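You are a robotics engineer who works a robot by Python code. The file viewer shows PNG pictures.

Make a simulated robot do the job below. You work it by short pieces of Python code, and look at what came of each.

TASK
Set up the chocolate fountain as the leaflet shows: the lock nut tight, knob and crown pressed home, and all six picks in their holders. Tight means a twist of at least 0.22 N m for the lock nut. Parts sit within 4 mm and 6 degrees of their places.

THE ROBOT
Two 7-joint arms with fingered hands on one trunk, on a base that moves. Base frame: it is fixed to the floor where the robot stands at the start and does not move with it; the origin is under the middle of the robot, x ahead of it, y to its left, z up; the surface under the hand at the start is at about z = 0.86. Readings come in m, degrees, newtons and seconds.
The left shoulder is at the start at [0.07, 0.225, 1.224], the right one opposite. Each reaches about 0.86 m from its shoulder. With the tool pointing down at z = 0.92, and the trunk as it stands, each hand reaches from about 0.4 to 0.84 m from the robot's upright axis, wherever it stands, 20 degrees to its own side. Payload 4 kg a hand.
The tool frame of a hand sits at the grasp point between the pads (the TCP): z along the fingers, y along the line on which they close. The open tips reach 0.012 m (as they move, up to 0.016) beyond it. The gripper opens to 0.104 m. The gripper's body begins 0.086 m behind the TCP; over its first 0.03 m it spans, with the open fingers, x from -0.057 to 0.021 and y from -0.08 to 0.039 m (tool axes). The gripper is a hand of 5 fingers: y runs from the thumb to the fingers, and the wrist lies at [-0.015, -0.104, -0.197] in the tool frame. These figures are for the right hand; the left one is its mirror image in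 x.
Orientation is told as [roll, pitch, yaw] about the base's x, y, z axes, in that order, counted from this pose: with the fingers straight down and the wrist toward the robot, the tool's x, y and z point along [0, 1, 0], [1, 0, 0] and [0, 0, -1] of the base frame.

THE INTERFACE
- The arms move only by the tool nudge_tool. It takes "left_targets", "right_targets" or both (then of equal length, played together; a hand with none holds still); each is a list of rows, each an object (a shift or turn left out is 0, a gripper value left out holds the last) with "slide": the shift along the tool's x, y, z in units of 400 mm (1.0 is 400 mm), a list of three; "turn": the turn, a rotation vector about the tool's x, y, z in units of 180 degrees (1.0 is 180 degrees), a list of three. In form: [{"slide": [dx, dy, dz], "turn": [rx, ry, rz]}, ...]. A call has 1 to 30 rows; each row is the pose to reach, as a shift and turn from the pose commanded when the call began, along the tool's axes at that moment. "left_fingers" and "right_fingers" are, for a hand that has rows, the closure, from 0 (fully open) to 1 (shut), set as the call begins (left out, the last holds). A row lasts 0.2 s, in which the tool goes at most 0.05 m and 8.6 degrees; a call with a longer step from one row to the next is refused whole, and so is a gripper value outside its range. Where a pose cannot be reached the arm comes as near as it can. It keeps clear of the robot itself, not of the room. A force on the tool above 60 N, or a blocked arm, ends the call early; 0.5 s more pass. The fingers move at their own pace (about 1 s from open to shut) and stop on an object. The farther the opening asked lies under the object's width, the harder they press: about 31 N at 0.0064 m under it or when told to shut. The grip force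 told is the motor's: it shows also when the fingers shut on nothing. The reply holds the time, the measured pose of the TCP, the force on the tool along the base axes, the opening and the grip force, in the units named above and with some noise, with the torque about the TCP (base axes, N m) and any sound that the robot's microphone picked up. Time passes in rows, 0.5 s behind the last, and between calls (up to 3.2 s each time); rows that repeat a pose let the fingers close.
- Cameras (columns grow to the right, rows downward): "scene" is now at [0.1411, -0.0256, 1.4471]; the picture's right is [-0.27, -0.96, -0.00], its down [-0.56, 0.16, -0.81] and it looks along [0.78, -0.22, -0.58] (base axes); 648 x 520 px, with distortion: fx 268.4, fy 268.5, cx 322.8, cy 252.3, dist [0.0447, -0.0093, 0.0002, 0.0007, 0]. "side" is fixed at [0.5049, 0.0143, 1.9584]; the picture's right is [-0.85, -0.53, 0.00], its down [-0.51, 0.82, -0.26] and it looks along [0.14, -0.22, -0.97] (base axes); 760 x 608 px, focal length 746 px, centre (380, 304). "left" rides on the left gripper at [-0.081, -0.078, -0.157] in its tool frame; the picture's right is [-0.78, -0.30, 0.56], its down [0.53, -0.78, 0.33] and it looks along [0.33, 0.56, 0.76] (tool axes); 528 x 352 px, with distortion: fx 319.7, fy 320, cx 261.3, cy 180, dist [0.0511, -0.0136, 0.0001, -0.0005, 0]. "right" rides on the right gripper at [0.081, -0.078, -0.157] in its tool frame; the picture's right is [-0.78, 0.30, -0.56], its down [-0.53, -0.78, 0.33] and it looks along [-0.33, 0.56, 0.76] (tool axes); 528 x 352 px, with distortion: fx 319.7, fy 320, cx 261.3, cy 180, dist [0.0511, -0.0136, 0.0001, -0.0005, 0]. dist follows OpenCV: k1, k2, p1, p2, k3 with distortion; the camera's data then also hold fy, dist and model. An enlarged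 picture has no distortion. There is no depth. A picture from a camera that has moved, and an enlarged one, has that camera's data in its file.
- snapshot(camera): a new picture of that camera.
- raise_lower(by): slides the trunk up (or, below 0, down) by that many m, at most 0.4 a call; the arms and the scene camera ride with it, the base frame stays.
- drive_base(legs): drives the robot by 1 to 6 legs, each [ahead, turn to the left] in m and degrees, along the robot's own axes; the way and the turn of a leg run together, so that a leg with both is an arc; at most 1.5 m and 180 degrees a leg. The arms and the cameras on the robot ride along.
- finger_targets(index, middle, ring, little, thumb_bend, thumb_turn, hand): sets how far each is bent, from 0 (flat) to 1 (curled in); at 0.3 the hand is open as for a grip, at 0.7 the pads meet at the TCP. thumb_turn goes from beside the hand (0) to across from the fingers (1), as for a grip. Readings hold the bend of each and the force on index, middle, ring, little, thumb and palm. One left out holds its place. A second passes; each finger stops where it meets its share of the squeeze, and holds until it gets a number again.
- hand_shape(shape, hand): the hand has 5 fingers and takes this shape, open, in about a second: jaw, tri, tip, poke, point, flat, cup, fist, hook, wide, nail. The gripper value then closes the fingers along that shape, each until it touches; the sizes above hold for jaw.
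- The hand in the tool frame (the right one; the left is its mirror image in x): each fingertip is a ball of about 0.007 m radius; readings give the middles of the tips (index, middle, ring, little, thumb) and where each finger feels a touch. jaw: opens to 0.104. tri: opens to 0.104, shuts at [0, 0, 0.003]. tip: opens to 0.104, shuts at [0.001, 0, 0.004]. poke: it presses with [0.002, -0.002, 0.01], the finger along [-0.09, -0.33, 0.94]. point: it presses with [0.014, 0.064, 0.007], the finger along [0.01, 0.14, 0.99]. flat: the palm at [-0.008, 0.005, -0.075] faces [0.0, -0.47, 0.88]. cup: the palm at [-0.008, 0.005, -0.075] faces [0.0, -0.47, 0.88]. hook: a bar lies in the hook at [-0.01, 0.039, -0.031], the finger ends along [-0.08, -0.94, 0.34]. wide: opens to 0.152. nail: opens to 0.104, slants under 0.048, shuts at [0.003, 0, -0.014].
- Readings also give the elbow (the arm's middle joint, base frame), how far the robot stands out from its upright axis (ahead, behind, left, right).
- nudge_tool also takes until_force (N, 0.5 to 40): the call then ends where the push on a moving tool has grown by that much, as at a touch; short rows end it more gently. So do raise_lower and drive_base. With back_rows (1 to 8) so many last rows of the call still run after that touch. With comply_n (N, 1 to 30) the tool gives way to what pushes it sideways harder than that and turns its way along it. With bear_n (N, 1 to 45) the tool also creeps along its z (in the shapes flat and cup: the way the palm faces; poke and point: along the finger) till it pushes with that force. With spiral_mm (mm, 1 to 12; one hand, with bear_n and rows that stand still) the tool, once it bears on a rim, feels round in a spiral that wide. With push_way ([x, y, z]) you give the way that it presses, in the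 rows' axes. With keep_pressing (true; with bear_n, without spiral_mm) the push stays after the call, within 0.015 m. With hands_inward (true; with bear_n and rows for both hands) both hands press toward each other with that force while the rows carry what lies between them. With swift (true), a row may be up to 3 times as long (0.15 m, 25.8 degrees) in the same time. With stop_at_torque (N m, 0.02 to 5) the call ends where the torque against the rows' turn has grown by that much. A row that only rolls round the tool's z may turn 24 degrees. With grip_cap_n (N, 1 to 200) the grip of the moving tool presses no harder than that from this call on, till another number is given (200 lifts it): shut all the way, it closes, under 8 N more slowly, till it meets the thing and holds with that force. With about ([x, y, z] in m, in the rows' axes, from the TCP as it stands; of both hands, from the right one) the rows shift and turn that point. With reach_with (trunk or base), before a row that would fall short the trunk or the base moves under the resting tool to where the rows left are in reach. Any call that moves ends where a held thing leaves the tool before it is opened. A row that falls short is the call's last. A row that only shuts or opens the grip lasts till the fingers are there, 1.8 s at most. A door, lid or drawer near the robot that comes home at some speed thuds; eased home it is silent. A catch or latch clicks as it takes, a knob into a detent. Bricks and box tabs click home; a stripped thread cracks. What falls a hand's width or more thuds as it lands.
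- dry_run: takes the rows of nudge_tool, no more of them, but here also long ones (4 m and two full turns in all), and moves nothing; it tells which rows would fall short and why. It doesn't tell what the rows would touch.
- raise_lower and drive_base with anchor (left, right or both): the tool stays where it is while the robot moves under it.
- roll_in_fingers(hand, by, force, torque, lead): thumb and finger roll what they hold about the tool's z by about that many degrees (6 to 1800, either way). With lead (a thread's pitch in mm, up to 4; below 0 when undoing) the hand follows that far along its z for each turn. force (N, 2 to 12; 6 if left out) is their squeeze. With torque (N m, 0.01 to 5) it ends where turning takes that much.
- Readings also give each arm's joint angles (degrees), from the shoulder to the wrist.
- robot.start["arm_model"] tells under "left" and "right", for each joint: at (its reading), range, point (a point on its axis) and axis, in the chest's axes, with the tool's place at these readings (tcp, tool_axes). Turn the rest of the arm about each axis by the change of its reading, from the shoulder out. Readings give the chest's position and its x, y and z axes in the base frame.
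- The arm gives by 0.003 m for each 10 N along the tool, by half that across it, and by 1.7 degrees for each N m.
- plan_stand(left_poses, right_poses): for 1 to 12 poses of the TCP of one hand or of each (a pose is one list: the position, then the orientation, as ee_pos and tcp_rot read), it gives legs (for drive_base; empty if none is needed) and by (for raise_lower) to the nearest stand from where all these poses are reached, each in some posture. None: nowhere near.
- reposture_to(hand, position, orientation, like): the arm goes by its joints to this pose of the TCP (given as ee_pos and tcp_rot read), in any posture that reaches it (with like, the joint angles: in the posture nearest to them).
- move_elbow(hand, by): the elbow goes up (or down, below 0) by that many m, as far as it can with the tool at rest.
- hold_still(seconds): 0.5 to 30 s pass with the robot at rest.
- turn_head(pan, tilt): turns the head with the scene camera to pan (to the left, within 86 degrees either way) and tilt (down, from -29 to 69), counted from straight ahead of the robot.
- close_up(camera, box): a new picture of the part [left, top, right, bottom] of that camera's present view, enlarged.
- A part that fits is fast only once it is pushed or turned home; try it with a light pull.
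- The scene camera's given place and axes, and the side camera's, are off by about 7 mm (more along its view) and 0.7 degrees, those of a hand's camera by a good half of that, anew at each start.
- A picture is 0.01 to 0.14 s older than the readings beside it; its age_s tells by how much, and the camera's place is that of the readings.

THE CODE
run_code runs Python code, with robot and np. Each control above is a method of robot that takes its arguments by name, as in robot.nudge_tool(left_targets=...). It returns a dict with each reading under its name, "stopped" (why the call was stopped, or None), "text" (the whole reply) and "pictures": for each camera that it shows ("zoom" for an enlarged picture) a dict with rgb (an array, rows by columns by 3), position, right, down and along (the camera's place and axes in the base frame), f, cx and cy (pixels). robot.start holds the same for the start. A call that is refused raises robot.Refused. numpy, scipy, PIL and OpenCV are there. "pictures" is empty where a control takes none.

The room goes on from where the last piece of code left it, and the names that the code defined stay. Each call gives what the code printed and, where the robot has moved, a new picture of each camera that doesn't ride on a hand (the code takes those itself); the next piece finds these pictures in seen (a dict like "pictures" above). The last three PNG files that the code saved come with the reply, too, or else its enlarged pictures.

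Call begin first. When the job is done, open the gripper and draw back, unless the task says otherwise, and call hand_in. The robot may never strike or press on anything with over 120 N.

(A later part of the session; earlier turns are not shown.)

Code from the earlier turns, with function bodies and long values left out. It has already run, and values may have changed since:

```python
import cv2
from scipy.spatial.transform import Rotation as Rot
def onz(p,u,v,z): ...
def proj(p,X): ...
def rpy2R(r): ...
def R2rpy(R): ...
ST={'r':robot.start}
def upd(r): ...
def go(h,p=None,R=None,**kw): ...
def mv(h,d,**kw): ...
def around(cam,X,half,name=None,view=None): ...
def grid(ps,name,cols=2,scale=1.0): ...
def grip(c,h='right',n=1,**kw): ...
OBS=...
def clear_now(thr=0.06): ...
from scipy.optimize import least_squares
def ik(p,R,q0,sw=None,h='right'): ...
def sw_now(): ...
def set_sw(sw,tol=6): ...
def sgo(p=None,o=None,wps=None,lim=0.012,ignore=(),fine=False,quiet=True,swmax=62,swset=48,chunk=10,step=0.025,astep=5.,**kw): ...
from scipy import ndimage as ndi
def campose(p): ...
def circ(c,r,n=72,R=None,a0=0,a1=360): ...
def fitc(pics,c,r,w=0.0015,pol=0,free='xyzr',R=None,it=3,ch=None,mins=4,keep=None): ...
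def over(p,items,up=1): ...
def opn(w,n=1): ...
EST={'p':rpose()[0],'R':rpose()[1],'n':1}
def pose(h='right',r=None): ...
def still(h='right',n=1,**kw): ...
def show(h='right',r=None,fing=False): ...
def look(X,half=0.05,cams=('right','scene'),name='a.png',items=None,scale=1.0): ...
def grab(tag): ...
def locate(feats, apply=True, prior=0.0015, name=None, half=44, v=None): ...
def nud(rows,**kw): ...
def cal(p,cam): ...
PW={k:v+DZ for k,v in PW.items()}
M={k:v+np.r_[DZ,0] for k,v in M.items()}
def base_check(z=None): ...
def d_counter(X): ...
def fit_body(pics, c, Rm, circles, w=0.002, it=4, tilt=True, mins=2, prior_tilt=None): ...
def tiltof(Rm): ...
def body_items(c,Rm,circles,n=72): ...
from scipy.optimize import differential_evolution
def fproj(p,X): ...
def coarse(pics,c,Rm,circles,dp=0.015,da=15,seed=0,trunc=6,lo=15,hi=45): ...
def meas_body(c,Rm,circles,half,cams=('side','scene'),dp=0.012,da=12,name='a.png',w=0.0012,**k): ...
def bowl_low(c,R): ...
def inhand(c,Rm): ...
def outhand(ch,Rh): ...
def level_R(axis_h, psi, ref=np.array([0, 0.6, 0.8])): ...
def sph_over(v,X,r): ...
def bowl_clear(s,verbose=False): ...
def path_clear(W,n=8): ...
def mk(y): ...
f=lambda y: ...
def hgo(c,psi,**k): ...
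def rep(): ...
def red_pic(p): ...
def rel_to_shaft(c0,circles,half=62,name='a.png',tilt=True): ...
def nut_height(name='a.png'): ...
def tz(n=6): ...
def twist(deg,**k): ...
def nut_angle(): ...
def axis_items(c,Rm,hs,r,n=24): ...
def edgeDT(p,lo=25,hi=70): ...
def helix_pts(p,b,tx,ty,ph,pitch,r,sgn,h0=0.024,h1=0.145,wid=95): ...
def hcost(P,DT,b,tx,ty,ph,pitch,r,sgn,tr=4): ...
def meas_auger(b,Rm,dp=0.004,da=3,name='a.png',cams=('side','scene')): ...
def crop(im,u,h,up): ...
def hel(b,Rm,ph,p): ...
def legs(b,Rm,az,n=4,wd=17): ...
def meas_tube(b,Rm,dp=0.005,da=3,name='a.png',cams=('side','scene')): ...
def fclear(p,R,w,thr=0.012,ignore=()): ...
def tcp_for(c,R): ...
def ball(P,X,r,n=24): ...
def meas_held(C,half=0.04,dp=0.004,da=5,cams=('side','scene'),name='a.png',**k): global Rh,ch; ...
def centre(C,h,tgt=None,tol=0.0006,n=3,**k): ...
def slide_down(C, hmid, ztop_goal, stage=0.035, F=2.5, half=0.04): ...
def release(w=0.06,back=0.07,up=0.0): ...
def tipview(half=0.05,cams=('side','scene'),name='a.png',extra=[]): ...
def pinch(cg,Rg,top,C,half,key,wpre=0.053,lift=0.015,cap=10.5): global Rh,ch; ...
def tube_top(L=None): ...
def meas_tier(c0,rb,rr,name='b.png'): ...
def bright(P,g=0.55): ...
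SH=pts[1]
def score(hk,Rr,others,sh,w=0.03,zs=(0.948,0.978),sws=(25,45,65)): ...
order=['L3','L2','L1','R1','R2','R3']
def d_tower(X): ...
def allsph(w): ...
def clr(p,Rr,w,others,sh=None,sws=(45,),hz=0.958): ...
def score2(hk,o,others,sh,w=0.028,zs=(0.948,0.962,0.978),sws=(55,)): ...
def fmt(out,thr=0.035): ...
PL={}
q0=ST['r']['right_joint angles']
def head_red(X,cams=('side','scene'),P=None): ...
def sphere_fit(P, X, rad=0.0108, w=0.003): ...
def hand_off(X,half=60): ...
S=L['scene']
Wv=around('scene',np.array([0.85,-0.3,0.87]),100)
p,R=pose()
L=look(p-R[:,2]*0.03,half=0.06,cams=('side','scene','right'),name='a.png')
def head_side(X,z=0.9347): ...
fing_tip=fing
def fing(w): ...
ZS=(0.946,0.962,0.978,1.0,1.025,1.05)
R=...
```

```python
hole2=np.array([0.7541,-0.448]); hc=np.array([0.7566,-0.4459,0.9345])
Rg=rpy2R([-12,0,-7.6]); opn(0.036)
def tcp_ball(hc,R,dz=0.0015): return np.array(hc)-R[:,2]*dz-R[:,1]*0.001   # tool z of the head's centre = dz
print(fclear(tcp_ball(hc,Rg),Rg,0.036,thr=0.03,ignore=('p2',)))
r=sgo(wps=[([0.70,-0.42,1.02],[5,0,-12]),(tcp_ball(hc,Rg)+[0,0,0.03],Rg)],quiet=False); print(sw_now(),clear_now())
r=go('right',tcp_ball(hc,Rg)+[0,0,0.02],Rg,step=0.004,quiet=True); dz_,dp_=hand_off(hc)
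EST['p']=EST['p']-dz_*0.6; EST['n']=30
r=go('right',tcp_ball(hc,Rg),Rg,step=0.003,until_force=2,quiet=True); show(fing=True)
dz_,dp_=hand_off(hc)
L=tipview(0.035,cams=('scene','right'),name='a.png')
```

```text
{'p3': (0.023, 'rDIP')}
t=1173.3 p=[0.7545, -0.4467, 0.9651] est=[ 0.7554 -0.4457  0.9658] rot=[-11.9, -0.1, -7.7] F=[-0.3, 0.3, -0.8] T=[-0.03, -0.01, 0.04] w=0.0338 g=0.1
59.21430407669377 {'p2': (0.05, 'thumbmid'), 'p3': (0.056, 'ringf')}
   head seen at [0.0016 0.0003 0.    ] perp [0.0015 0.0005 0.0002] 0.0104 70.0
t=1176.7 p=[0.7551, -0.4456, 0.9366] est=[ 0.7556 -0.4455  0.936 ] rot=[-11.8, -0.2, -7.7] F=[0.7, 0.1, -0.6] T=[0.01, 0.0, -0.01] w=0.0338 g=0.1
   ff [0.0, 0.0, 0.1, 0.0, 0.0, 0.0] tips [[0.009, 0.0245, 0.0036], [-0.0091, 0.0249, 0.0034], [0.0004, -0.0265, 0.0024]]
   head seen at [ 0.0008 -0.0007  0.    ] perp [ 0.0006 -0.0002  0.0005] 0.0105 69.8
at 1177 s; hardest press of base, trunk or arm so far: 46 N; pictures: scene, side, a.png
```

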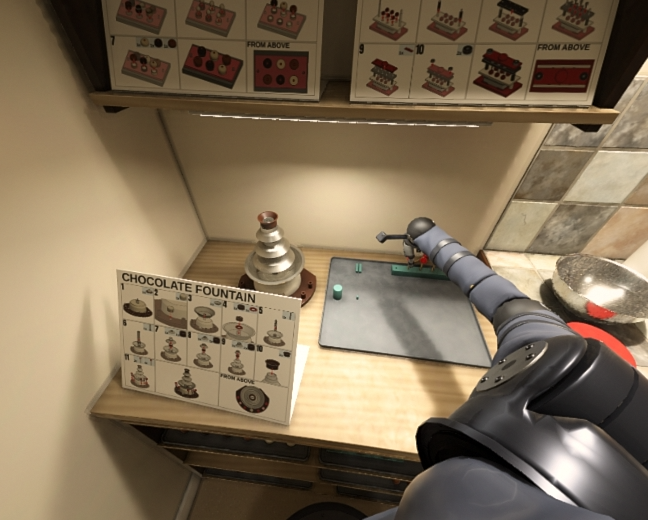

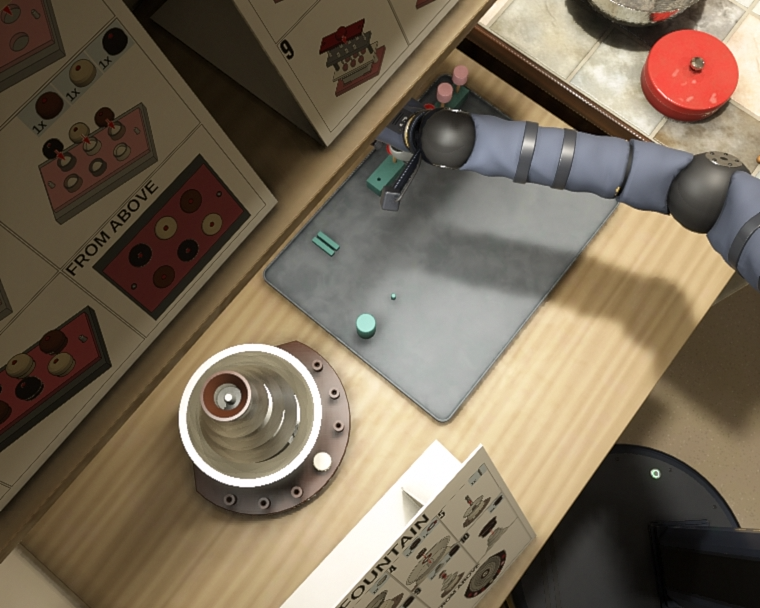

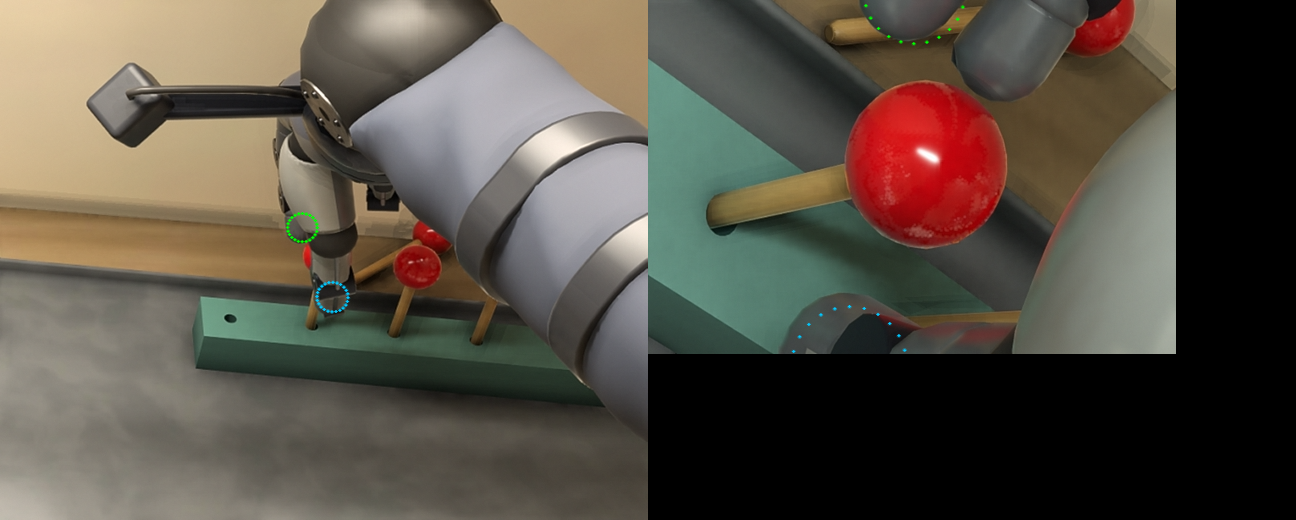

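```python
def head_tool(zt=0.0015,half=60,ret=False):
    p,R=pose(); X=p+R[:,2]*zt+R[:,1]*0.001; P=around('right',X,half); Y,r_,q=sphere_fit(P,X,w=0.005); o=campose(P)[0]
    h=R.T@(Y-p); ot=R.T@(o-p); h0=ot+(h-ot)*(0-ot[0])/(h[0]-ot[0]); hy=ot+(h-ot)*(0.001-ot[1])/(h[1]-ot[1])
    print('   head in tool: perp',h.round(4),'on x=0',h0.round(4),'r',round(r_,4),round(q))
    return (P,h) if ret else h
r=mv('right',[-0.0012,-0.0016,0],step=0.002,quiet=True)
opn(0.027); head_tool()
grip(1.0,n=4,grip_cap_n=2.5); show(fing=True); head_tool()
still(n=5); show(fing=True); head_tool()
r=mv('right',[0,0,0.006],step=0.002,quiet=True); show(fing=True); head_tool()
for i in range(3):
    still(n=12); show(fing=True); P,h=head_tool(ret=True)
grid([P['rgb']],'a.png',cols=1)
```

```text
head in tool: perp [0.0007 0.0024 0.0011] on x=0 [0.     0.0031 0.0025] r 0.0106 70
t=1180.2 p=[0.7553, -0.4464, 0.9357] est=[ 0.7545 -0.447   0.936 ] rot=[-11.8, -0.2, -7.7] F=[0.3, -0.9, 0.5] T=[0.02, -0.03, 0.01] w=0.012 g=2.5
   ff [1.5, 2.6, 0.0, 0.0, 3.4, 0.1] tips [[0.0083, 0.0118, 0.0038], [-0.0097, 0.0147, 0.0049], [-0.0001, -0.0175, 0.0041]]
   >> right_mean force: [0.14, -0.1, 0.13] | right_touch: [[0.0057, 0.0081, 0.0016], [-0.0053, 0.0092, 0.0042], -, -, [-0.0009, -0.0106, 0.0032]]
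   head in tool: perp [-0.0011  0.0002  0.0013] on x=0 [ 0.     -0.0009 -0.0008] r 0.0103 61
t=1181.3 p=[0.7554, -0.4463, 0.9358] est=[ 0.7545 -0.447   0.936 ] rot=[-11.8, -0.2, -7.7] F=[-1.1, -0.1, 0.3] T=[-0.04, 0.02, -0.04] w=0.012 g=2.3
   ff [1.4, 2.6, 0.0, 0.0, 3.3, 0.0] tips [[0.0083, 0.0118, 0.0038], [-0.0097, 0.0147, 0.0049], [-0.0001, -0.0175, 0.0041]]
   >> right_mean force: [-0.05, -0.12, 0.08] | right_touch: [[0.0049, 0.0079, 0.0015], [-0.0062, 0.0089, 0.0038], -, -, [0.0, -0.0108, 0.0031]]
   head in tool: perp [-0.001  -0.0002  0.0016] on x=0 [ 0.     -0.0011 -0.0003] r 0.0104 57
t=1182.4 p=[0.7543, -0.447, 0.9433] est=[ 0.7545 -0.447   0.942 ] rot=[-11.8, -0.2, -7.7] F=[-0.1, 0.3, 0.9] T=[0.01, 0.02, 0.01] w=0.0112 g=2.8
   ff [0.9, 2.7, 0.0, 0.1, 3.3, 0.0] tips [[0.0083, 0.0118, 0.0038], [-0.0097, 0.0147, 0.0049], [-0.0001, -0.0175, 0.0041]]
   >> right_touch: [[0.0047, 0.0074, 0.0024], [-0.0054, 0.0089, 0.0043], -, -, [-0.0011, -0.0121, 0.0027]]
   head in tool: perp [-0.0009 -0.      0.0016] on x=0 [ 0.     -0.0009 -0.0001] r 0.0104 58
t=1184.9 p=[0.7542, -0.447, 0.943] est=[ 0.7545 -0.447   0.942 ] rot=[-11.8, -0.2, -7.7] F=[-0.7, -0.7, 0.4] T=[0.02, 0.01, -0.01] w=0.0112 g=2.3
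   ff [1.0, 2.7, 0.0, 0.1, 3.1, 0.1] tips [[0.0083, 0.0118, 0.0038], [-0.0097, 0.0147, 0.0049], [-0.0001, -0.0175, 0.0041]]
   >> right_mean force: [-0.01, 0.04, -0.07] | right_touch: [[0.004, 0.0079, 0.0032], [-0.0051, 0.0091, 0.004], -, -, [-0.0018, -0.0111, 0.0029]]
   head in tool: perp [-0.0008 -0.0001  0.0017] on x=0 [ 0.     -0.0009  0.0001] r 0.0104 58
t=1187.4 p=[0.7542, -0.447, 0.943] est=[ 0.7545 -0.447   0.942 ] rot=[-11.8, -0.2, -7.7] F=[-0.3, -0.4, 0.0] T=[-0.01, -0.01, 0.0] w=0.0112 g=2.5
   ff [0.9, 2.6, 0.0, 0.0, 3.3, 0.1] tips [[0.0083, 0.0118, 0.0038], [-0.0097, 0.0147, 0.0049], [-0.0001, -0.0175, 0.0041]]
   >> right_mean force: [-0.11, 0.03, -0.15] | right_touch: [[0.005, 0.0083, 0.0034], [-0.0063, 0.0088, 0.0036], -, -, [-0.001, -0.0109, 0.0021]]
   head in tool: perp [-0.0009  0.0001  0.0015] on x=0 [ 0.     -0.0008 -0.0002] r 0.0104 59
t=1189.9 p=[0.7542, -0.4471, 0.943] est=[ 0.7545 -0.447   0.942 ] rot=[-11.8, -0.2, -7.7] F=[0.3, -0.1, 1.1] T=[-0.02, -0.02, 0.01] w=0.0112 g=2.0
   ff [0.9, 2.7, 0.1, 0.0, 3.2, 0.0] tips [[0.0083, 0.0118, 0.0038], [-0.0097, 0.0147, 0.0049], [-0.0001, -0.0175, 0.0041]]
   >> right_mean force: [0.09, 0.01, -0.05] | right_touch: [[0.0049, 0.0083, 0.0029], [-0.0061, 0.009, 0.004], -, -, [-0.0012, -0.0107, 0.0026]]
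   head in tool: perp [-0.0008 -0.0002  0.0017] on x=0 [ 0.     -0.0009  0.0002] r 0.0104 57
at 1190 s; hardest press of base, trunk or arm so far: 46 N; pictures: scene, side, a.png
```

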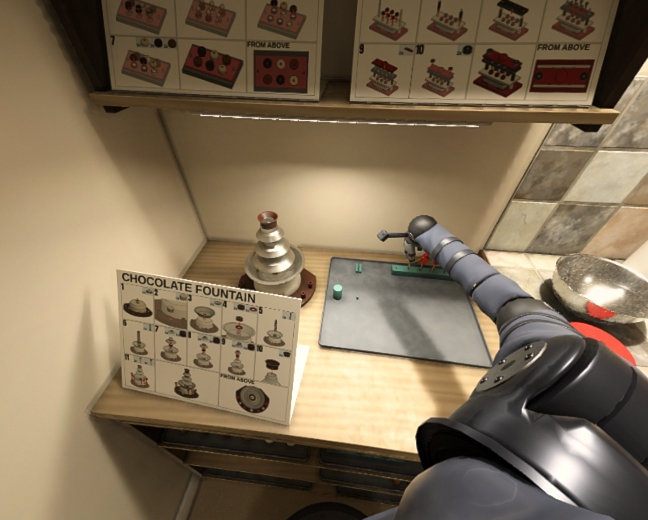

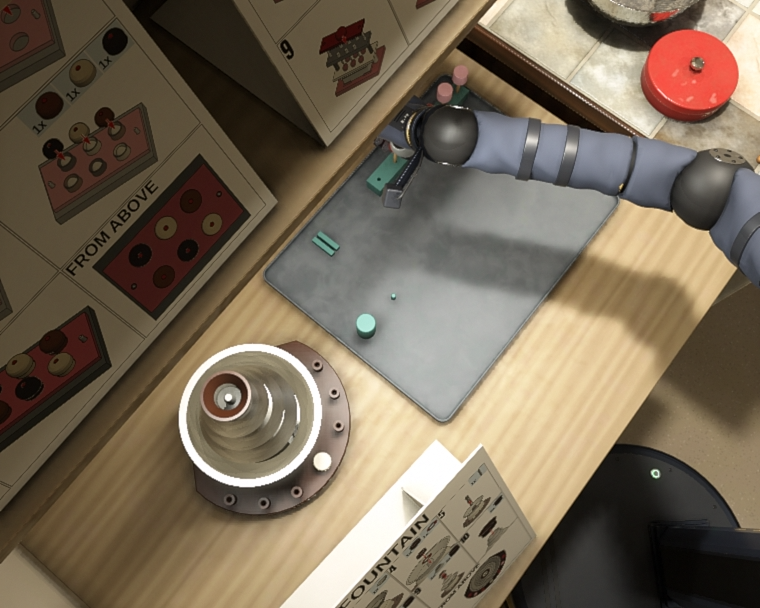

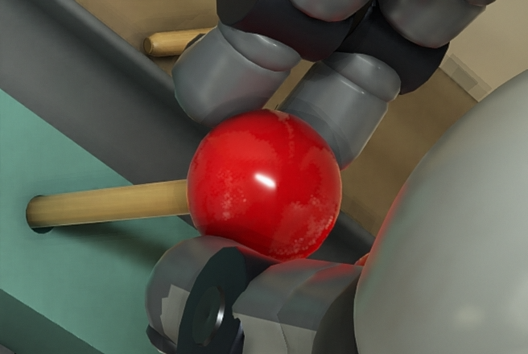

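```python
r=mv('right',[0,0,0.011],step=0.002,quiet=True); still(n=8); show(fing=True); h1=head_tool()
assert np.linalg.norm(h1-h)<0.001
r=mv('right',[0,0,0.012],step=0.002,quiet=True); still(n=8); show(fing=True); h1=head_tool()
assert np.linalg.norm(h1-h)<0.001
OBS.pop('p2')
r=mv('right',[-0.05,0.02,0.0],step=0.006,quiet=True); show(fing=True); h1=head_tool()
p,R=pose(); X=p+R[:,2]*0.0015
L={c:around(c,X-[0,0,0.035],h_) for c,h_ in (('side',44),('scene',40),('right',100))}
grid([v['rgb'] for v in L.values()],'a.png',cols=3,scale=0.75)
```

```text
t=1193.5 p=[0.7554, -0.4454, 0.9526] est=[ 0.7545 -0.447   0.953 ] rot=[-11.8, -0.2, -7.7] F=[0.6, 0.4, 1.1] T=[0.0, 0.04, 0.0] w=0.0112 g=2.2
   ff [1.0, 2.7, 0.1, 0.0, 3.2, 0.0] tips [[0.0083, 0.0118, 0.0038], [-0.0097, 0.0147, 0.0049], [-0.0001, -0.0175, 0.0041]]
   >> right_mean force: [-0.07, -0.21, -0.11] | right_touch: [[0.0054, 0.0075, 0.0031], [-0.0066, 0.0095, 0.0036], -, -, [-0.0008, -0.0113, 0.0028]]
   head in tool: perp [-0.0008 -0.0001  0.0017] on x=0 [ 0.     -0.0009  0.0001] r 0.0105 58
t=1197.1 p=[0.7538, -0.4456, 0.966] est=[ 0.7545 -0.4469  0.9651] rot=[-11.8, -0.2, -7.7] F=[-0.8, -0.5, 0.6] T=[-0.02, 0.01, -0.01] w=0.0112 g=2.3
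   ff [1.0, 2.8, 0.0, 0.0, 3.2, 0.0] tips [[0.0083, 0.0118, 0.0038], [-0.0097, 0.0147, 0.0049], [-0.0001, -0.0175, 0.0041]]
   >> right_mean force: [0.06, 0.1, -0.3] | right_touch: [[0.0053, 0.0083, 0.0034], [-0.0062, 0.0085, 0.0042], -, -, [-0.0006, -0.011, 0.0028]]
   head in tool: perp [-0.001  -0.0003  0.0016] on x=0 [ 0.     -0.0012 -0.0002] r 0.0106 58
t=1200.0 p=[0.7042, -0.4278, 0.9647] est=[ 0.7045 -0.427   0.965 ] rot=[-11.8, -0.2, -7.7] F=[0.4, 0.1, 0.5] T=[0.02, -0.01, 0.02] w=0.0112 g=1.9
   ff [0.9, 2.6, 0.0, 0.1, 3.2, 0.2] tips [[0.0083, 0.0118, 0.0038], [-0.0097, 0.0147, 0.0049], [-0.0001, -0.0175, 0.0041]]
   >> right_touch: [[0.0049, 0.008, 0.0031], [-0.0053, 0.0089, 0.004], -, -, [-0.0009, -0.0108, 0.0027]]
   head in tool: perp [-0.0007  0.0004  0.0014] on x=0 [ 0.     -0.0002  0.0001] r 0.0103 59
at 1200 s; hardest press of base, trunk or arm so far: 46 N; pictures: scene, side, a.png
```

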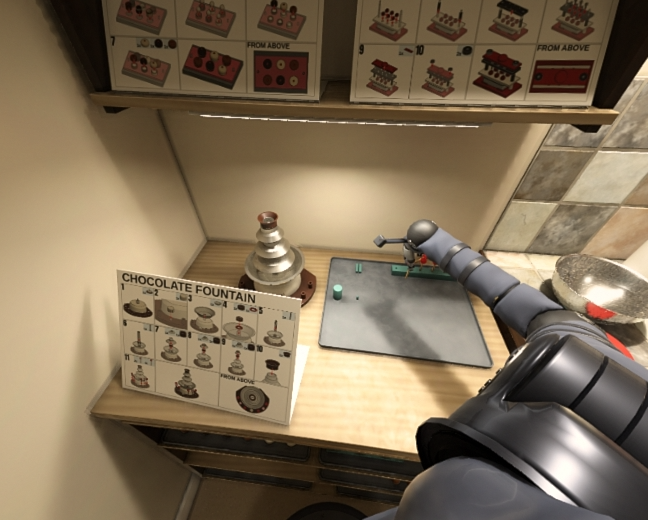

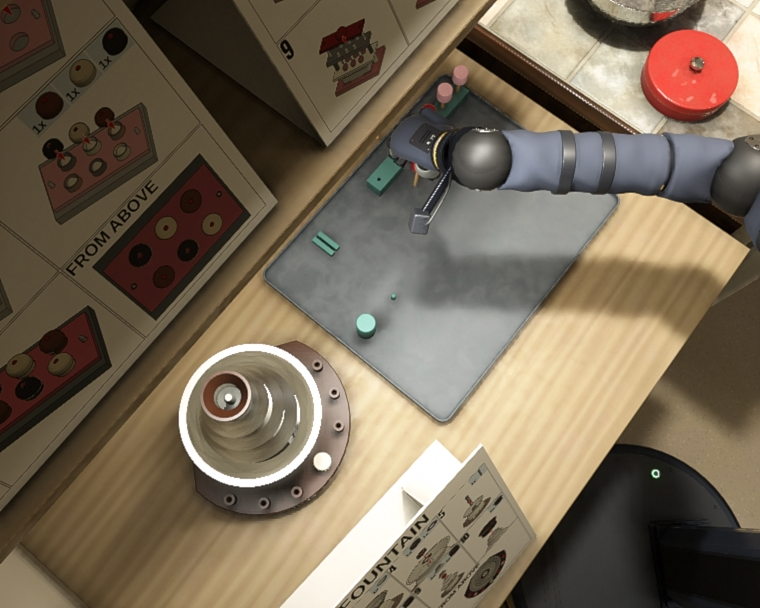

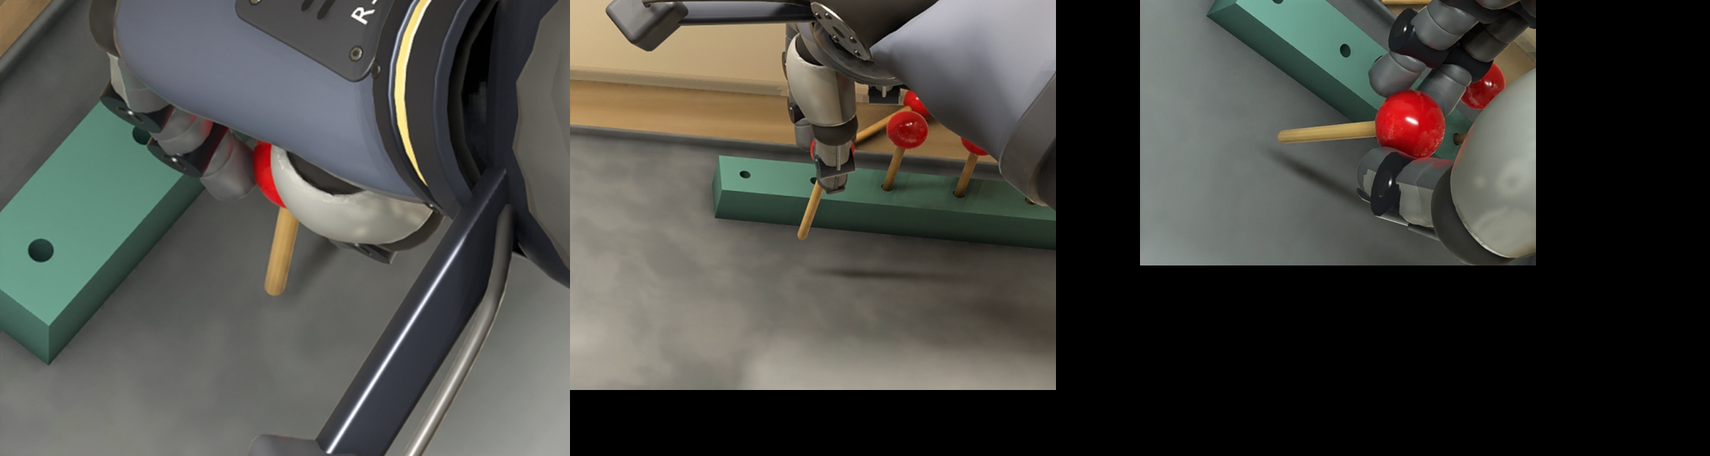

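```python
RS_=0.00235
def stick_fit(P,c,t,w=0.004,wa=0.004,s0=0.02,s1=1.0):
    # returns (point on the axis near the head, tip centre), moved only across the view
    im=cv2.GaussianBlur(P['rgb'].astype(np.float32),(0,0),0.8); o=campose(P)[0]
    ax=c-t; Lg=np.linalg.norm(ax); ax/=Lg; v=(t-o)/np.linalg.norm(t-o); n=np.cross(ax,v); n/=np.linalg.norm(n); m=np.cross(v,n); m*=np.sign(m@ax); e2=np.cross(n,ax); e2*=-np.sign(e2@m)
    px=np.linalg.norm(t-o)/P['f']; e=max(0.00035,1.6*px); ss=np.linspace(0.03,1-s0/Lg,30)[:,None]; ph=np.radians(np.linspace(-70,70,9))[:,None]
    def samp(Y):
        u=proj(P,Y); return np.stack([ndi.map_coordinates(im[...,k],[u[:,1],u[:,0]],order=1,mode='nearest') for k in range(3)],1)
    def tan(C): return (C[:,0]+C[:,1])/2-C[:,2]-0.6*np.maximum(C[:,0]-1.6*C[:,1],0)
    def edge(A,B):
        a,b=samp(A),samp(B); return np.minimum(np.linalg.norm(a-b,axis=1),45)*(tan(a)>0.18*a.mean(1))+0.5*np.clip(tan(a)-tan(b),-30,30)
    def geo(y): return c+y[0]*n,t+y[1]*n+y[2]*m
    def cost(y):
        cc,tt=geo(y); A=tt+(cc-tt)*ss
        side=(edge(A+n*(RS_-e),A+n*(RS_+e)).mean()+edge(A-n*(RS_-e),A-n*(RS_+e)).mean())/2
        ring=tt+0.0019*(np.sin(ph)*n+np.cos(ph)*e2); dn=np.sin(ph)*n*0.5-np.cos(ph)*m; dn/=np.linalg.norm(dn,axis=1)[:,None]
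        return -(side+0.35*edge(ring-dn*e,ring+dn*e).mean())
    s=differential_evolution(cost,[(-w,w),(-w,w),(-wa,wa)],popsize=14,maxiter=35,seed=0,tol=1e-4,polish=False)
    cc,tt=geo(s.x); return cc,tt,-s.fun,n
def stick_items(P,c,t):
    o=campose(P)[0]; ax=(c-t)/np.linalg.norm(c-t); n=np.cross(ax,t-o); n/=np.linalg.norm(n); A=t+(c-t)*np.linspace(0,0.8,12)[:,None]
    return [np.vstack([A+n*RS_,A-n*RS_]),ball(P,c,0.0105),t[None]]
def tri_pick(fits,wts=None):
    # fits: list of (P,cc,tt,q,n,head or None)
    def res(x):
        c,t=x[:3],x[3:]; out=[]
        for P,cc,tt,q,n,hd in fits:
            o=campose(P)[0]; v=(tt-o)/np.linalg.norm(tt-o); m=np.cross(v,n); pn=np.cross(cc-o,tt-o); pn/=np.linalg.norm(pn)
            out+=[(t-o)@pn,0.6*(t-tt)@m,0.7*(c-o)@pn]
            if hd is not None: d=(hd-o)/np.linalg.norm(hd-o); out+=list(np.cross(c-hd,d))
        out+=[0.3*(np.linalg.norm(c-t)-LP)]
        return np.array(out)*1000
    s=least_squares(res,np.r_[fits[0][1],fits[0][2]]); return s.x[:3],s.x[3:],np.abs(s.fun).max()
LP=0.069
p,R=pose(); c0=p+R@np.array([-0.0005,0,0.001]); t0=c0-[0,0,LP]
fits=[]
for k,P in L.items():
    cc,tt,q,n=stick_fit(P,c0,t0,w=0.005); hd=sphere_fit(P,c0)[0] if k=='right' else None
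    fits.append((P,cc,tt,q,n,hd)); print(k,cc-c0,tt-t0,round(q,1))
c_,t_,e_=tri_pick(fits[:2]); print('2 cams',c_,t_,e_,np.linalg.norm(c_-t_),np.degrees((c_-t_)[:2]/LP))
c_,t_,e_=tri_pick(fits); print('3 cams',c_,t_,e_,np.linalg.norm(c_-t_),np.degrees((c_-t_)[:2]/LP),R.T@(c_-p))
grid([over(f[0],stick_items(f[0],f[1],f[2])) for f in fits],'a.png',cols=3,scale=0.75)
```

```text
side [-0.0011 -0.0005  0.    ] [ 0.0005  0.0008 -0.0002] 71.5
scene [-0.0002 -0.0004  0.    ] [ 0.0001  0.0006 -0.0002] 70.2
right [-0.0009 -0.0005  0.    ] [ 0.0017  0.0011 -0.0001] 78.4
2 cams [ 0.703  -0.4274  0.9632] [ 0.7051 -0.4273  0.8943] 0.09053038632301694 0.06900000000000005 [-1.7152 -0.1204]
3 cams [ 0.7039 -0.428   0.9637] [ 0.7057 -0.4274  0.8941] 0.713088579394743 0.06967092362573689 [-1.4877 -0.5108] [-0.0008 -0.0004  0.0015]
at 1200 s; hardest press of base, trunk or arm so far: 46 N; pictures: a.png
```

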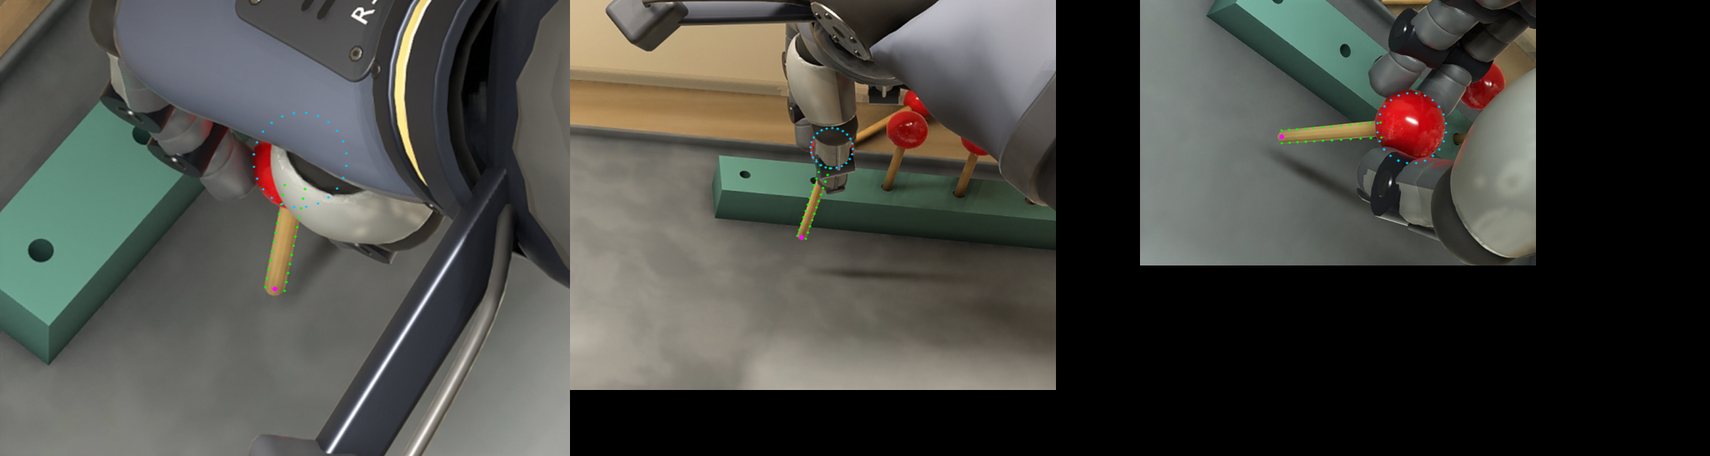

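```python
PK={}
def set_pick(c,t):
    p,R=pose(); PK['c']=R.T@(c-p); PK['t']=R.T@(t-p)
def get_pick():
    p,R=pose(); return p+R@PK['c'],p+R@PK['t']
def pick_R(yaw):
    a=PK['c']-PK['t']; a/=np.linalg.norm(a)
    s=least_squares(lambda x:(rpy2R([x[0],x[1],yaw])@a)[:2],R2rpy(pose()[1])[:2]); return rpy2R([*s.x,yaw])
def pick_pose(c,yaw):
    R=pick_R(yaw); return np.array(c,float)-R@PK['c'],R
set_pick(c_,t_); print(R2rpy(pick_R(27)))
def interp(wps,start=None,ds=0.035,da=9):
    p0,R0=start or pose(); out=[]
    for p1,R1 in wps:
        rv=Rot.from_matrix(R0.T@R1).as_rotvec(); n=max(1,int(np.ceil(max(np.linalg.norm(p1-p0)/ds,np.degrees(np.linalg.norm(rv))/da))))
        out+=[(p0+(p1-p0)*i/n,R0@Rot.from_rotvec(rv*i/n).as_matrix()) for i in range(1,n+1)]; p0,R0=p1,R1
    return out
def survey(wps,others,sws=(50,),start=None,w=0.012,thr=0.04):
    q=ST['r']['right_joint angles']
    for p,R in interp(wps,start):
        q,e=ik(p,R,q,sw=sws[0]); print(p.round(3),R2rpy(R).round(0),q.round(0),fmt(clr(p,R,w,others,SH,sws),thr))
WP=[pick_pose([0.68,-0.38,1.03],0),pick_pose([0.62,-0.2,1.06],35),pick_pose([0.59,-0.07,1.07],55),pick_pose([0.59,0.04,1.07],55),pick_pose([0.635,0.105,1.06],40),pick_pose([0.6803,0.1119,1.04],27),pick_pose([0.6803,0.1119,0.98],27)]
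survey(WP,[],sws=(60,))
```

```text
[-12.5909   1.2857  27.    ]
[ 0.696 -0.411  0.987] [-12.   0.  -5.] [ -0.  55.   7.  92.  24. -74.  36.] {}
[ 0.688 -0.395  1.009] [-12.   1.  -3.] [  0.  56.   7.  96.  26. -77.  35.] {}
[ 0.68  -0.379  1.031] [-13.   1.   0.] [  1.  58.   7. 100.  28. -81.  34.] {}
[ 0.67  -0.349  1.036] [-13.   1.   6.] [  2.  58.   5. 103.  29. -81.  32.] {}
[ 0.66  -0.319  1.041] [-13.   1.  12.] [  4.  57.   2. 106.  30. -81.  30.] {}
[ 0.65  -0.289  1.046] [-13.   1.  18.] [  7.  57.  -1. 109.  32. -81.  28.] {}
[ 0.64  -0.259  1.051] [-13.   1.  23.] [ 10.  57.  -5. 111.  33. -81.  27.] {}
[ 0.63  -0.229  1.056] [-13.   1.  29.] [ 14.  57. -10. 112.  35. -81.  25.] {}
[ 0.62  -0.199  1.061] [-13.   1.  35.] [ 19.  56. -15. 113.  36. -80.  23.] {}
[ 0.612 -0.166  1.064] [-13.   1.  40.] [ 24.  55. -21. 113.  37. -80.  21.] {}
[ 0.605 -0.134  1.066] [-13.   1.  45.] [ 30.  53. -28. 112.  38. -79.  20.] {}
[ 0.597 -0.101  1.069] [-13.   1.  50.] [ 35.  51. -33. 111.  39. -79.  18.] {}
[ 0.589 -0.069  1.071] [-13.   1.  55.] [ 40.  49. -38. 109.  41. -78.  16.] {}
[ 0.589 -0.041  1.071] [-13.   1.  55.] [ 45.  45. -43. 106.  39. -78.  18.] {}
[ 0.589 -0.014  1.071] [-13.   1.  55.] [ 49.  42. -47. 103.  38. -78.  20.] {}
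[0.589 0.014 1.071] [-13.   1.  55.] [ 52.  38. -51.  99.  38. -78.  21.] {}
[0.589 0.041 1.071] [-13.   1.  55.] [ 55.  35. -54.  94.  37. -78.  22.] {}
[0.604 0.063 1.068] [-13.   1.  50.] [ 58.  30. -56.  87.  34. -78.  26.] {}
[0.62  0.084 1.065] [-13.   1.  45.] [ 61.  25. -58.  79.  32. -77.  29.] {}
[0.635 0.106 1.061] [-13.   1.  40.] [ 64.  20. -60.  70.  30. -76.  33.] {}
[0.657 0.11  1.051] [-13.   1.  33.] [ 66.  17. -61.  61.  28. -75.  36.] {}
[0.68  0.113 1.041] [-13.   1.  27.] [ 68.  12. -61.  50.  27. -72.  39.] {'reach': (0.0325, '')}
[0.68  0.113 1.011] [-13.   1.  27.] [ 66.  11. -62.  47.  25. -69.  40.] {'leaf': (0.0356, 'camera'), 'reach': (0.0264, '')}
[0.68  0.113 0.981] [-13.   1.  27.] [ 65.  10. -62.  42.  24. -65.  40.] {'leaf': (0.0241, 'camera'), 'tow': (0.0104, 'mtip/bowl'), 'arm': (0.0282, 'sw60'), 'reach': (0.0189, '')}
at 1200 s; hardest press of base, trunk or arm so far: 46 N; pictures: none, as the robot has not moved
```

```python
def cgo(wps,others=(),w=0.012,swr=(45,76),swset=62,lim=0.006,step=0.012,ds=0.07,da=16,verbose=True,**kw):
    for p,R in interp(wps,ds=ds,da=da):
        s=sw_now()
        if not swr[0]<s<swr[1] and s>3: set_sw(swset); s=sw_now()
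        for pp,RR in interp([(p,R)],ds=0.012,da=3):
            for sw in (s-8,s+8):
                c=clr(pp,RR,w,others,SH,(sw,)); bad={k:v for k,v in c.items() if v[1]<(lim if k!='reach' else 0.003)}
                if bad: raise RuntimeError(f'not clear at {pp} sw {sw}: {bad}')
        r=go('right',p,R,step=step,astep=3,quiet=True,**kw)
        if r['stopped']: raise RuntimeError(r['stopped'])
        if any(k in r['text'] for k in('leant','out of reach','heard')): show(); raise RuntimeError('leant/reach/sound')
        if verbose: print(pose()[0].round(3),round(sw_now()),r['right_finger forces'][:2],r['right_finger forces'][4],fmt(clr(*pose(),w,others,SH,(sw_now(),)),0.04))
cgo(WP[:6])
h1=head_tool()
c0,t0=get_pick(); H=PW['L3']
L={c:around(c,(t0+H)/2,h_) for c,h_ in (('side',44),('scene',44),('right',110))}
grid([over(v,stick_items(v,c0,t0)+[circ(H,0.0075,n=20)]) for v in L.values()],'a.png',cols=3,scale=0.75)
```

```text
[ 0.692 -0.403  0.998] 64 [0.9, 2.6] 3.3 {}
[ 0.68  -0.379  1.031] 64 [0.9, 2.6] 3.2 {}
[ 0.66  -0.319  1.041] 64 [0.9, 2.8] 3.2 {}
[ 0.64  -0.259  1.051] 62 [1.0, 2.7] 3.2 {}
[ 0.62  -0.199  1.061] 58 [0.9, 2.7] 3.3 {}
[ 0.604 -0.134  1.067] 54 [0.9, 2.8] 3.2 {}
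[ 0.589 -0.069  1.071] 50 [0.9, 2.7] 3.1 {}
[ 0.589 -0.014  1.071] 46 [1.0, 2.7] 3.2 {}
[0.589 0.041 1.071] 43 [0.9, 2.6] 3.3 {}
[0.612 0.073 1.066] 59 [1.0, 2.7] 3.2 {}
[0.635 0.106 1.061] 57 [0.9, 2.7] 3.2 {}
[0.681 0.114 1.041] 55 [0.9, 2.8] 3.2 {'reach': (0.0318, '')}
   head in tool: perp [-0.0006 -0.0001  0.0018] on x=0 [ 0.     -0.0006  0.0007] r 0.0103 54
at 1221 s; hardest press of base, trunk or arm so far: 46 N; pictures: scene, side, a.png
```

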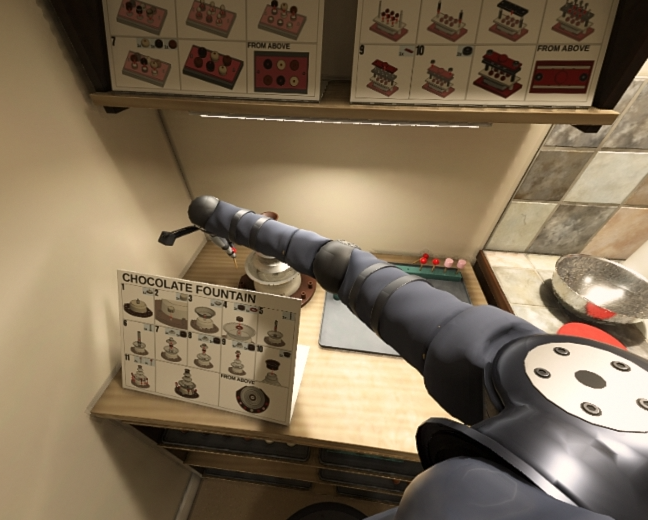

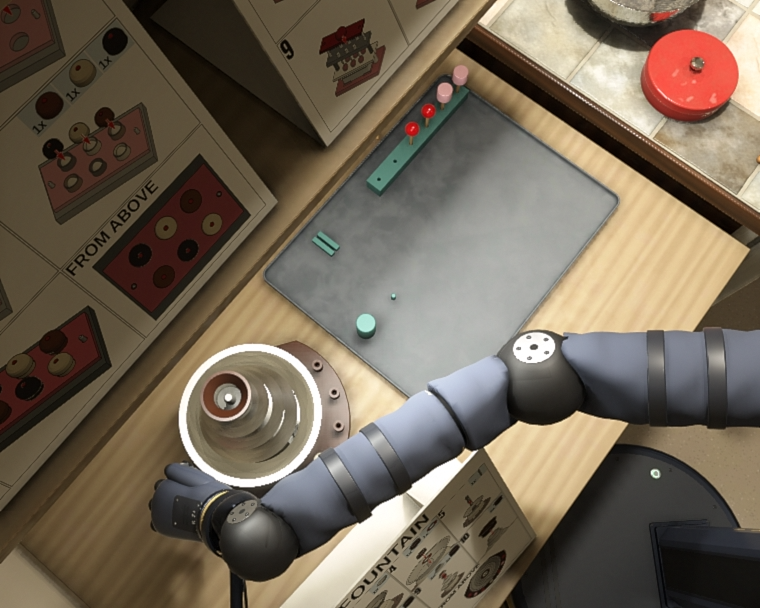

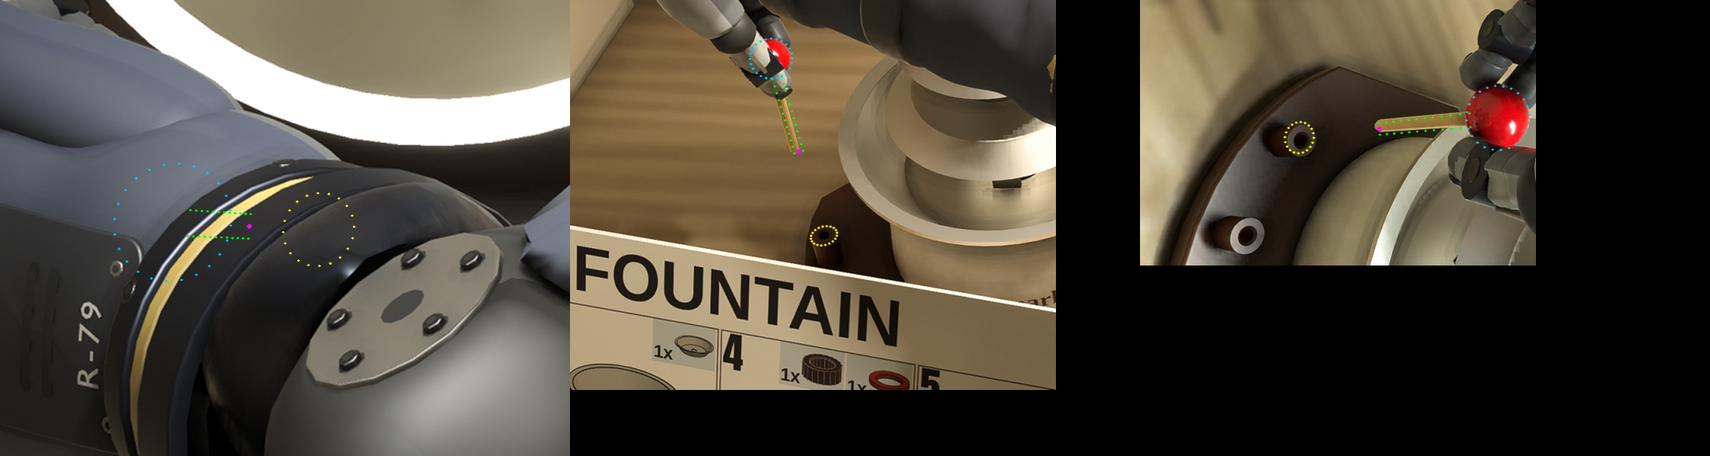

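```python
def holder_off(P,H,w=0.003):
    best=None
    for dx in (-0.002,0,0.002):
        for dy in (-0.002,0,0.002):
            a=fitc([P],H+[dx,dy,0],0.0075,0.0012,0,'xy',mins=2)
            if best is None or a[2]>best[2]: best=a
    return best
def ring_fit(P,H,w=0.004):
    im=cv2.GaussianBlur(P['rgb'].astype(np.float32).mean(2),(0,0),0.7); o=campose(P)[0]; e=max(0.0003,1.5*np.linalg.norm(H-o)/P['f']); t=np.linspace(0,2*np.pi,48,endpoint=False); U=np.c_[np.cos(t),np.sin(t),0*t]
    def samp(Y): u=proj(P,Y); return ndi.map_coordinates(im,[u[:,1],u[:,0]],order=1,mode='nearest')
    def cost(y):
        c=H+[y[0],y[1],0]; a=np.log(samp(c+U*(0.0075-e))+8)-np.log(samp(c+U*(0.0075+e))+8); b=np.log(samp(c+U*(0.0041+e))+8)-np.log(samp(c+U*(0.0041-e))+8); d=np.log(samp(c+U*0.0058)+8)-np.log(samp(c+U*0.0015)+8)
        return -(np.clip(a,-0.1,0.35).mean()+np.clip(b,-0.1,0.35).mean()+0.3*np.clip(d,-0.1,0.6).mean())
    s=differential_evolution(cost,[(-w,w)]*2,popsize=14,maxiter=30,seed=0,tol=1e-4,polish=False); return H+[s.x[0],s.x[1],0],-s.fun
def head_fit(P,X,kind):
    return sphere_fit(P,X)[0] if kind=='red' else cyl_fit(P,X)
def meas_pick(cams,H=None,kind='red',name='a.png',w=0.005,use_h=('right',),wa=0.004):
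    c0,t0=get_pick(); fits=[]; ims=[]
    for k in cams:
        ctr=(c0+t0)/2 if H is None or (t0-H)[2]<0.02 else (c0+H)/2
        P=around(k,ctr,{'side':44,'scene':40,'right':105}[k]); cc,tt,q,n=stick_fit(P,c0,t0,w=w,wa=wa); hd=head_fit(P,c0,kind) if k=='right' else None
        it=stick_items(P,cc,tt); msg=f'   {k} q={q:.0f} dtip={tt-t0}'
        if H is not None and k in use_h:
            Hh,qh=ring_fit(P,H); it.append(circ(Hh,0.0075,n=24)); msg+=f' holder {Hh-H} q={qh:.2f}'
            if k=='right' and qh>0.3:
                o=campose(P)[0]; v=(Hh-o)/np.linalg.norm(Hh-o); d=H-Hh; d=d-v*(d@v); PK['bias']=d
        if k=='right' and H is not None and 'bias' in PK:
            d=PK['bias']; Q=dict(P); cc=cc+d; tt=tt+d; hd=None if hd is None else hd+d
        print(msg); ims.append(over(P,it))
        if q>35: fits.append((P,cc,tt,q,n,hd))
    if name: grid(ims,name,cols=len(ims),scale=1.0 if len(ims)<3 else 0.75)
    if len(fits)==1:
        P,cc,tt,q,n,hd=fits[0]; o=campose(P)[0]; v=(hd-o)/np.linalg.norm(hd-o); c=o+v*((c0-o)@v); u=(tt-o)/np.linalg.norm(tt-o); b=(c-o)@u; t=o+u*(b+np.sqrt(max(LP**2-(np.linalg.norm(c-o)**2-b*b),0))); e=0
    else: c,t,e=tri_pick(fits)
    set_pick(c,t); print('   pick head',c,'tip',t,'tilt',np.degrees((c-t)[:2]/LP).round(1),'res',round(e,2),'len',round(np.linalg.norm(c-t),4),'' if H is None else f'tip-holder {t-H}')
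    return c,t
H=PW['L3']
c,t=meas_pick(('scene','right'),H,use_h=('scene','right'))
```

```text
scene q=56 dtip=[-0.0001  0.0013  0.0005] holder [0.0006 0.0005 0.    ] q=0.62
   right q=81 dtip=[ 0.0004  0.0008 -0.    ] holder [ 0.0001 -0.0021  0.    ] q=0.88
   pick head [0.6821 0.1141 1.0379] tip [0.6823 0.1144 0.9686] tilt [-0.2 -0.3] res 0.27 len 0.0693 tip-holder [0.002  0.0026 0.068 ]
at 1221 s; hardest press of base, trunk or arm so far: 46 N; pictures: a.png
```

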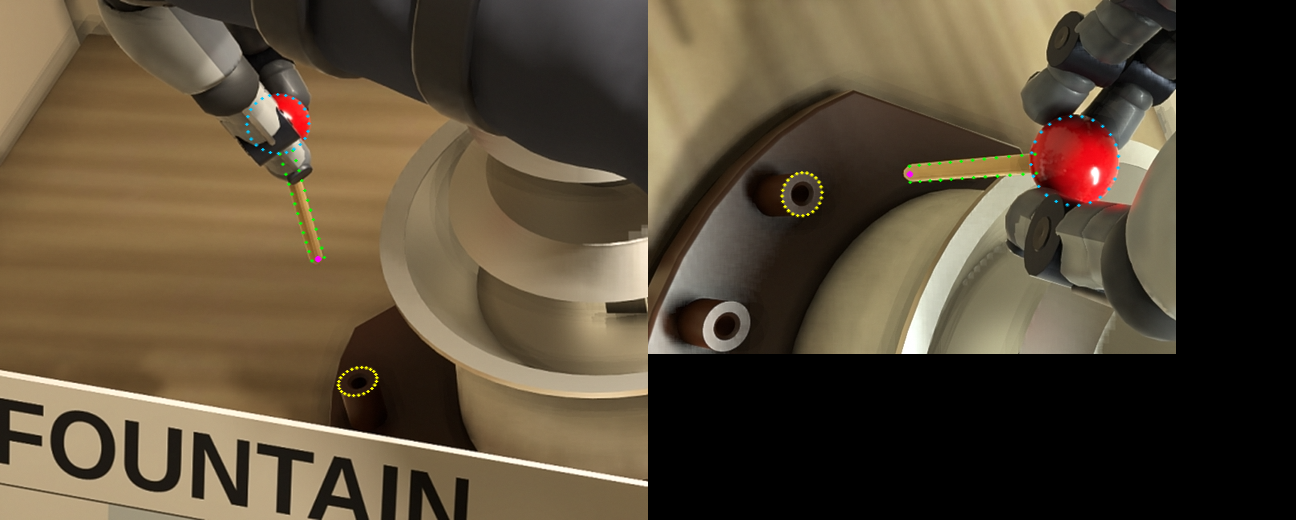

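```python
def tip_to(T,**kw):
    c,t=get_pick(); p,R=pose(); return (p+np.array(T)-t,R)
cgo([tip_to(H+[0,0,0.03])],swr=(62,80),swset=70,step=0.005,ds=0.02)
cgo([tip_to(H+[0,0,0.005])],swr=(62,80),swset=70,step=0.004,ds=0.03,until_force=2.5)
c,t=meas_pick(('scene','right'),H,use_h=('scene','right'),w=0.003,wa=0.003); show(fing=True)
```

```text
[0.68  0.112 1.022] 72 [0.8, 2.6] 3.1 {'reach': (0.0294, '')}
[0.679 0.111 1.003] 71 [0.9, 2.7] 3.2 {'leaf': (0.0302, 'camera'), 'tow': (0.0386, 'kn3/t3'), 'reach': (0.0268, '')}
[0.679 0.111 0.978] 71 [0.8, 2.7] 3.2 {'leaf': (0.0227, 'camera'), 'tow': (0.0071, 'mtip/bowl'), 'arm': (0.0385, 'sw71.23955568954376'), 'reach': (0.0204, '')}
   scene q=64 dtip=[-0.0005  0.     -0.0004] holder [0.0002 0.0007 0.    ] q=0.48
   right q=81 dtip=[-0.0007 -0.0011 -0.0001] holder [ 0.0008 -0.0001  0.    ] q=0.64
   pick head [0.6786 0.1101 0.9759] tip [0.6782 0.111  0.9068] tilt [ 0.4 -0.8] res 0.11 len 0.0691 tip-holder [-0.0022 -0.0008  0.0062]
t=1226.9 p=[0.6785, 0.1097, 0.9775] est=[0.6787 0.1108 0.9781] rot=[-12.8, 1.4, 27.0] F=[0.3, -0.2, -0.1] T=[-0.01, -0.01, 0.02] w=0.0112 g=2.6
   ff [0.8, 2.7, 0.0, 0.0, 3.2, 0.1] tips [[0.0083, 0.0118, 0.0038], [-0.0097, 0.0147, 0.0049], [-0.0001, -0.0175, 0.0041]]
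   >> right_touch: [[0.0043, 0.0077, 0.0031], [-0.0059, 0.0101, 0.0038], -, -, [-0.0012, -0.0115, 0.002]]
at 1227 s; hardest press of base, trunk or arm so far: 46 N; pictures: scene, side, a.png
```

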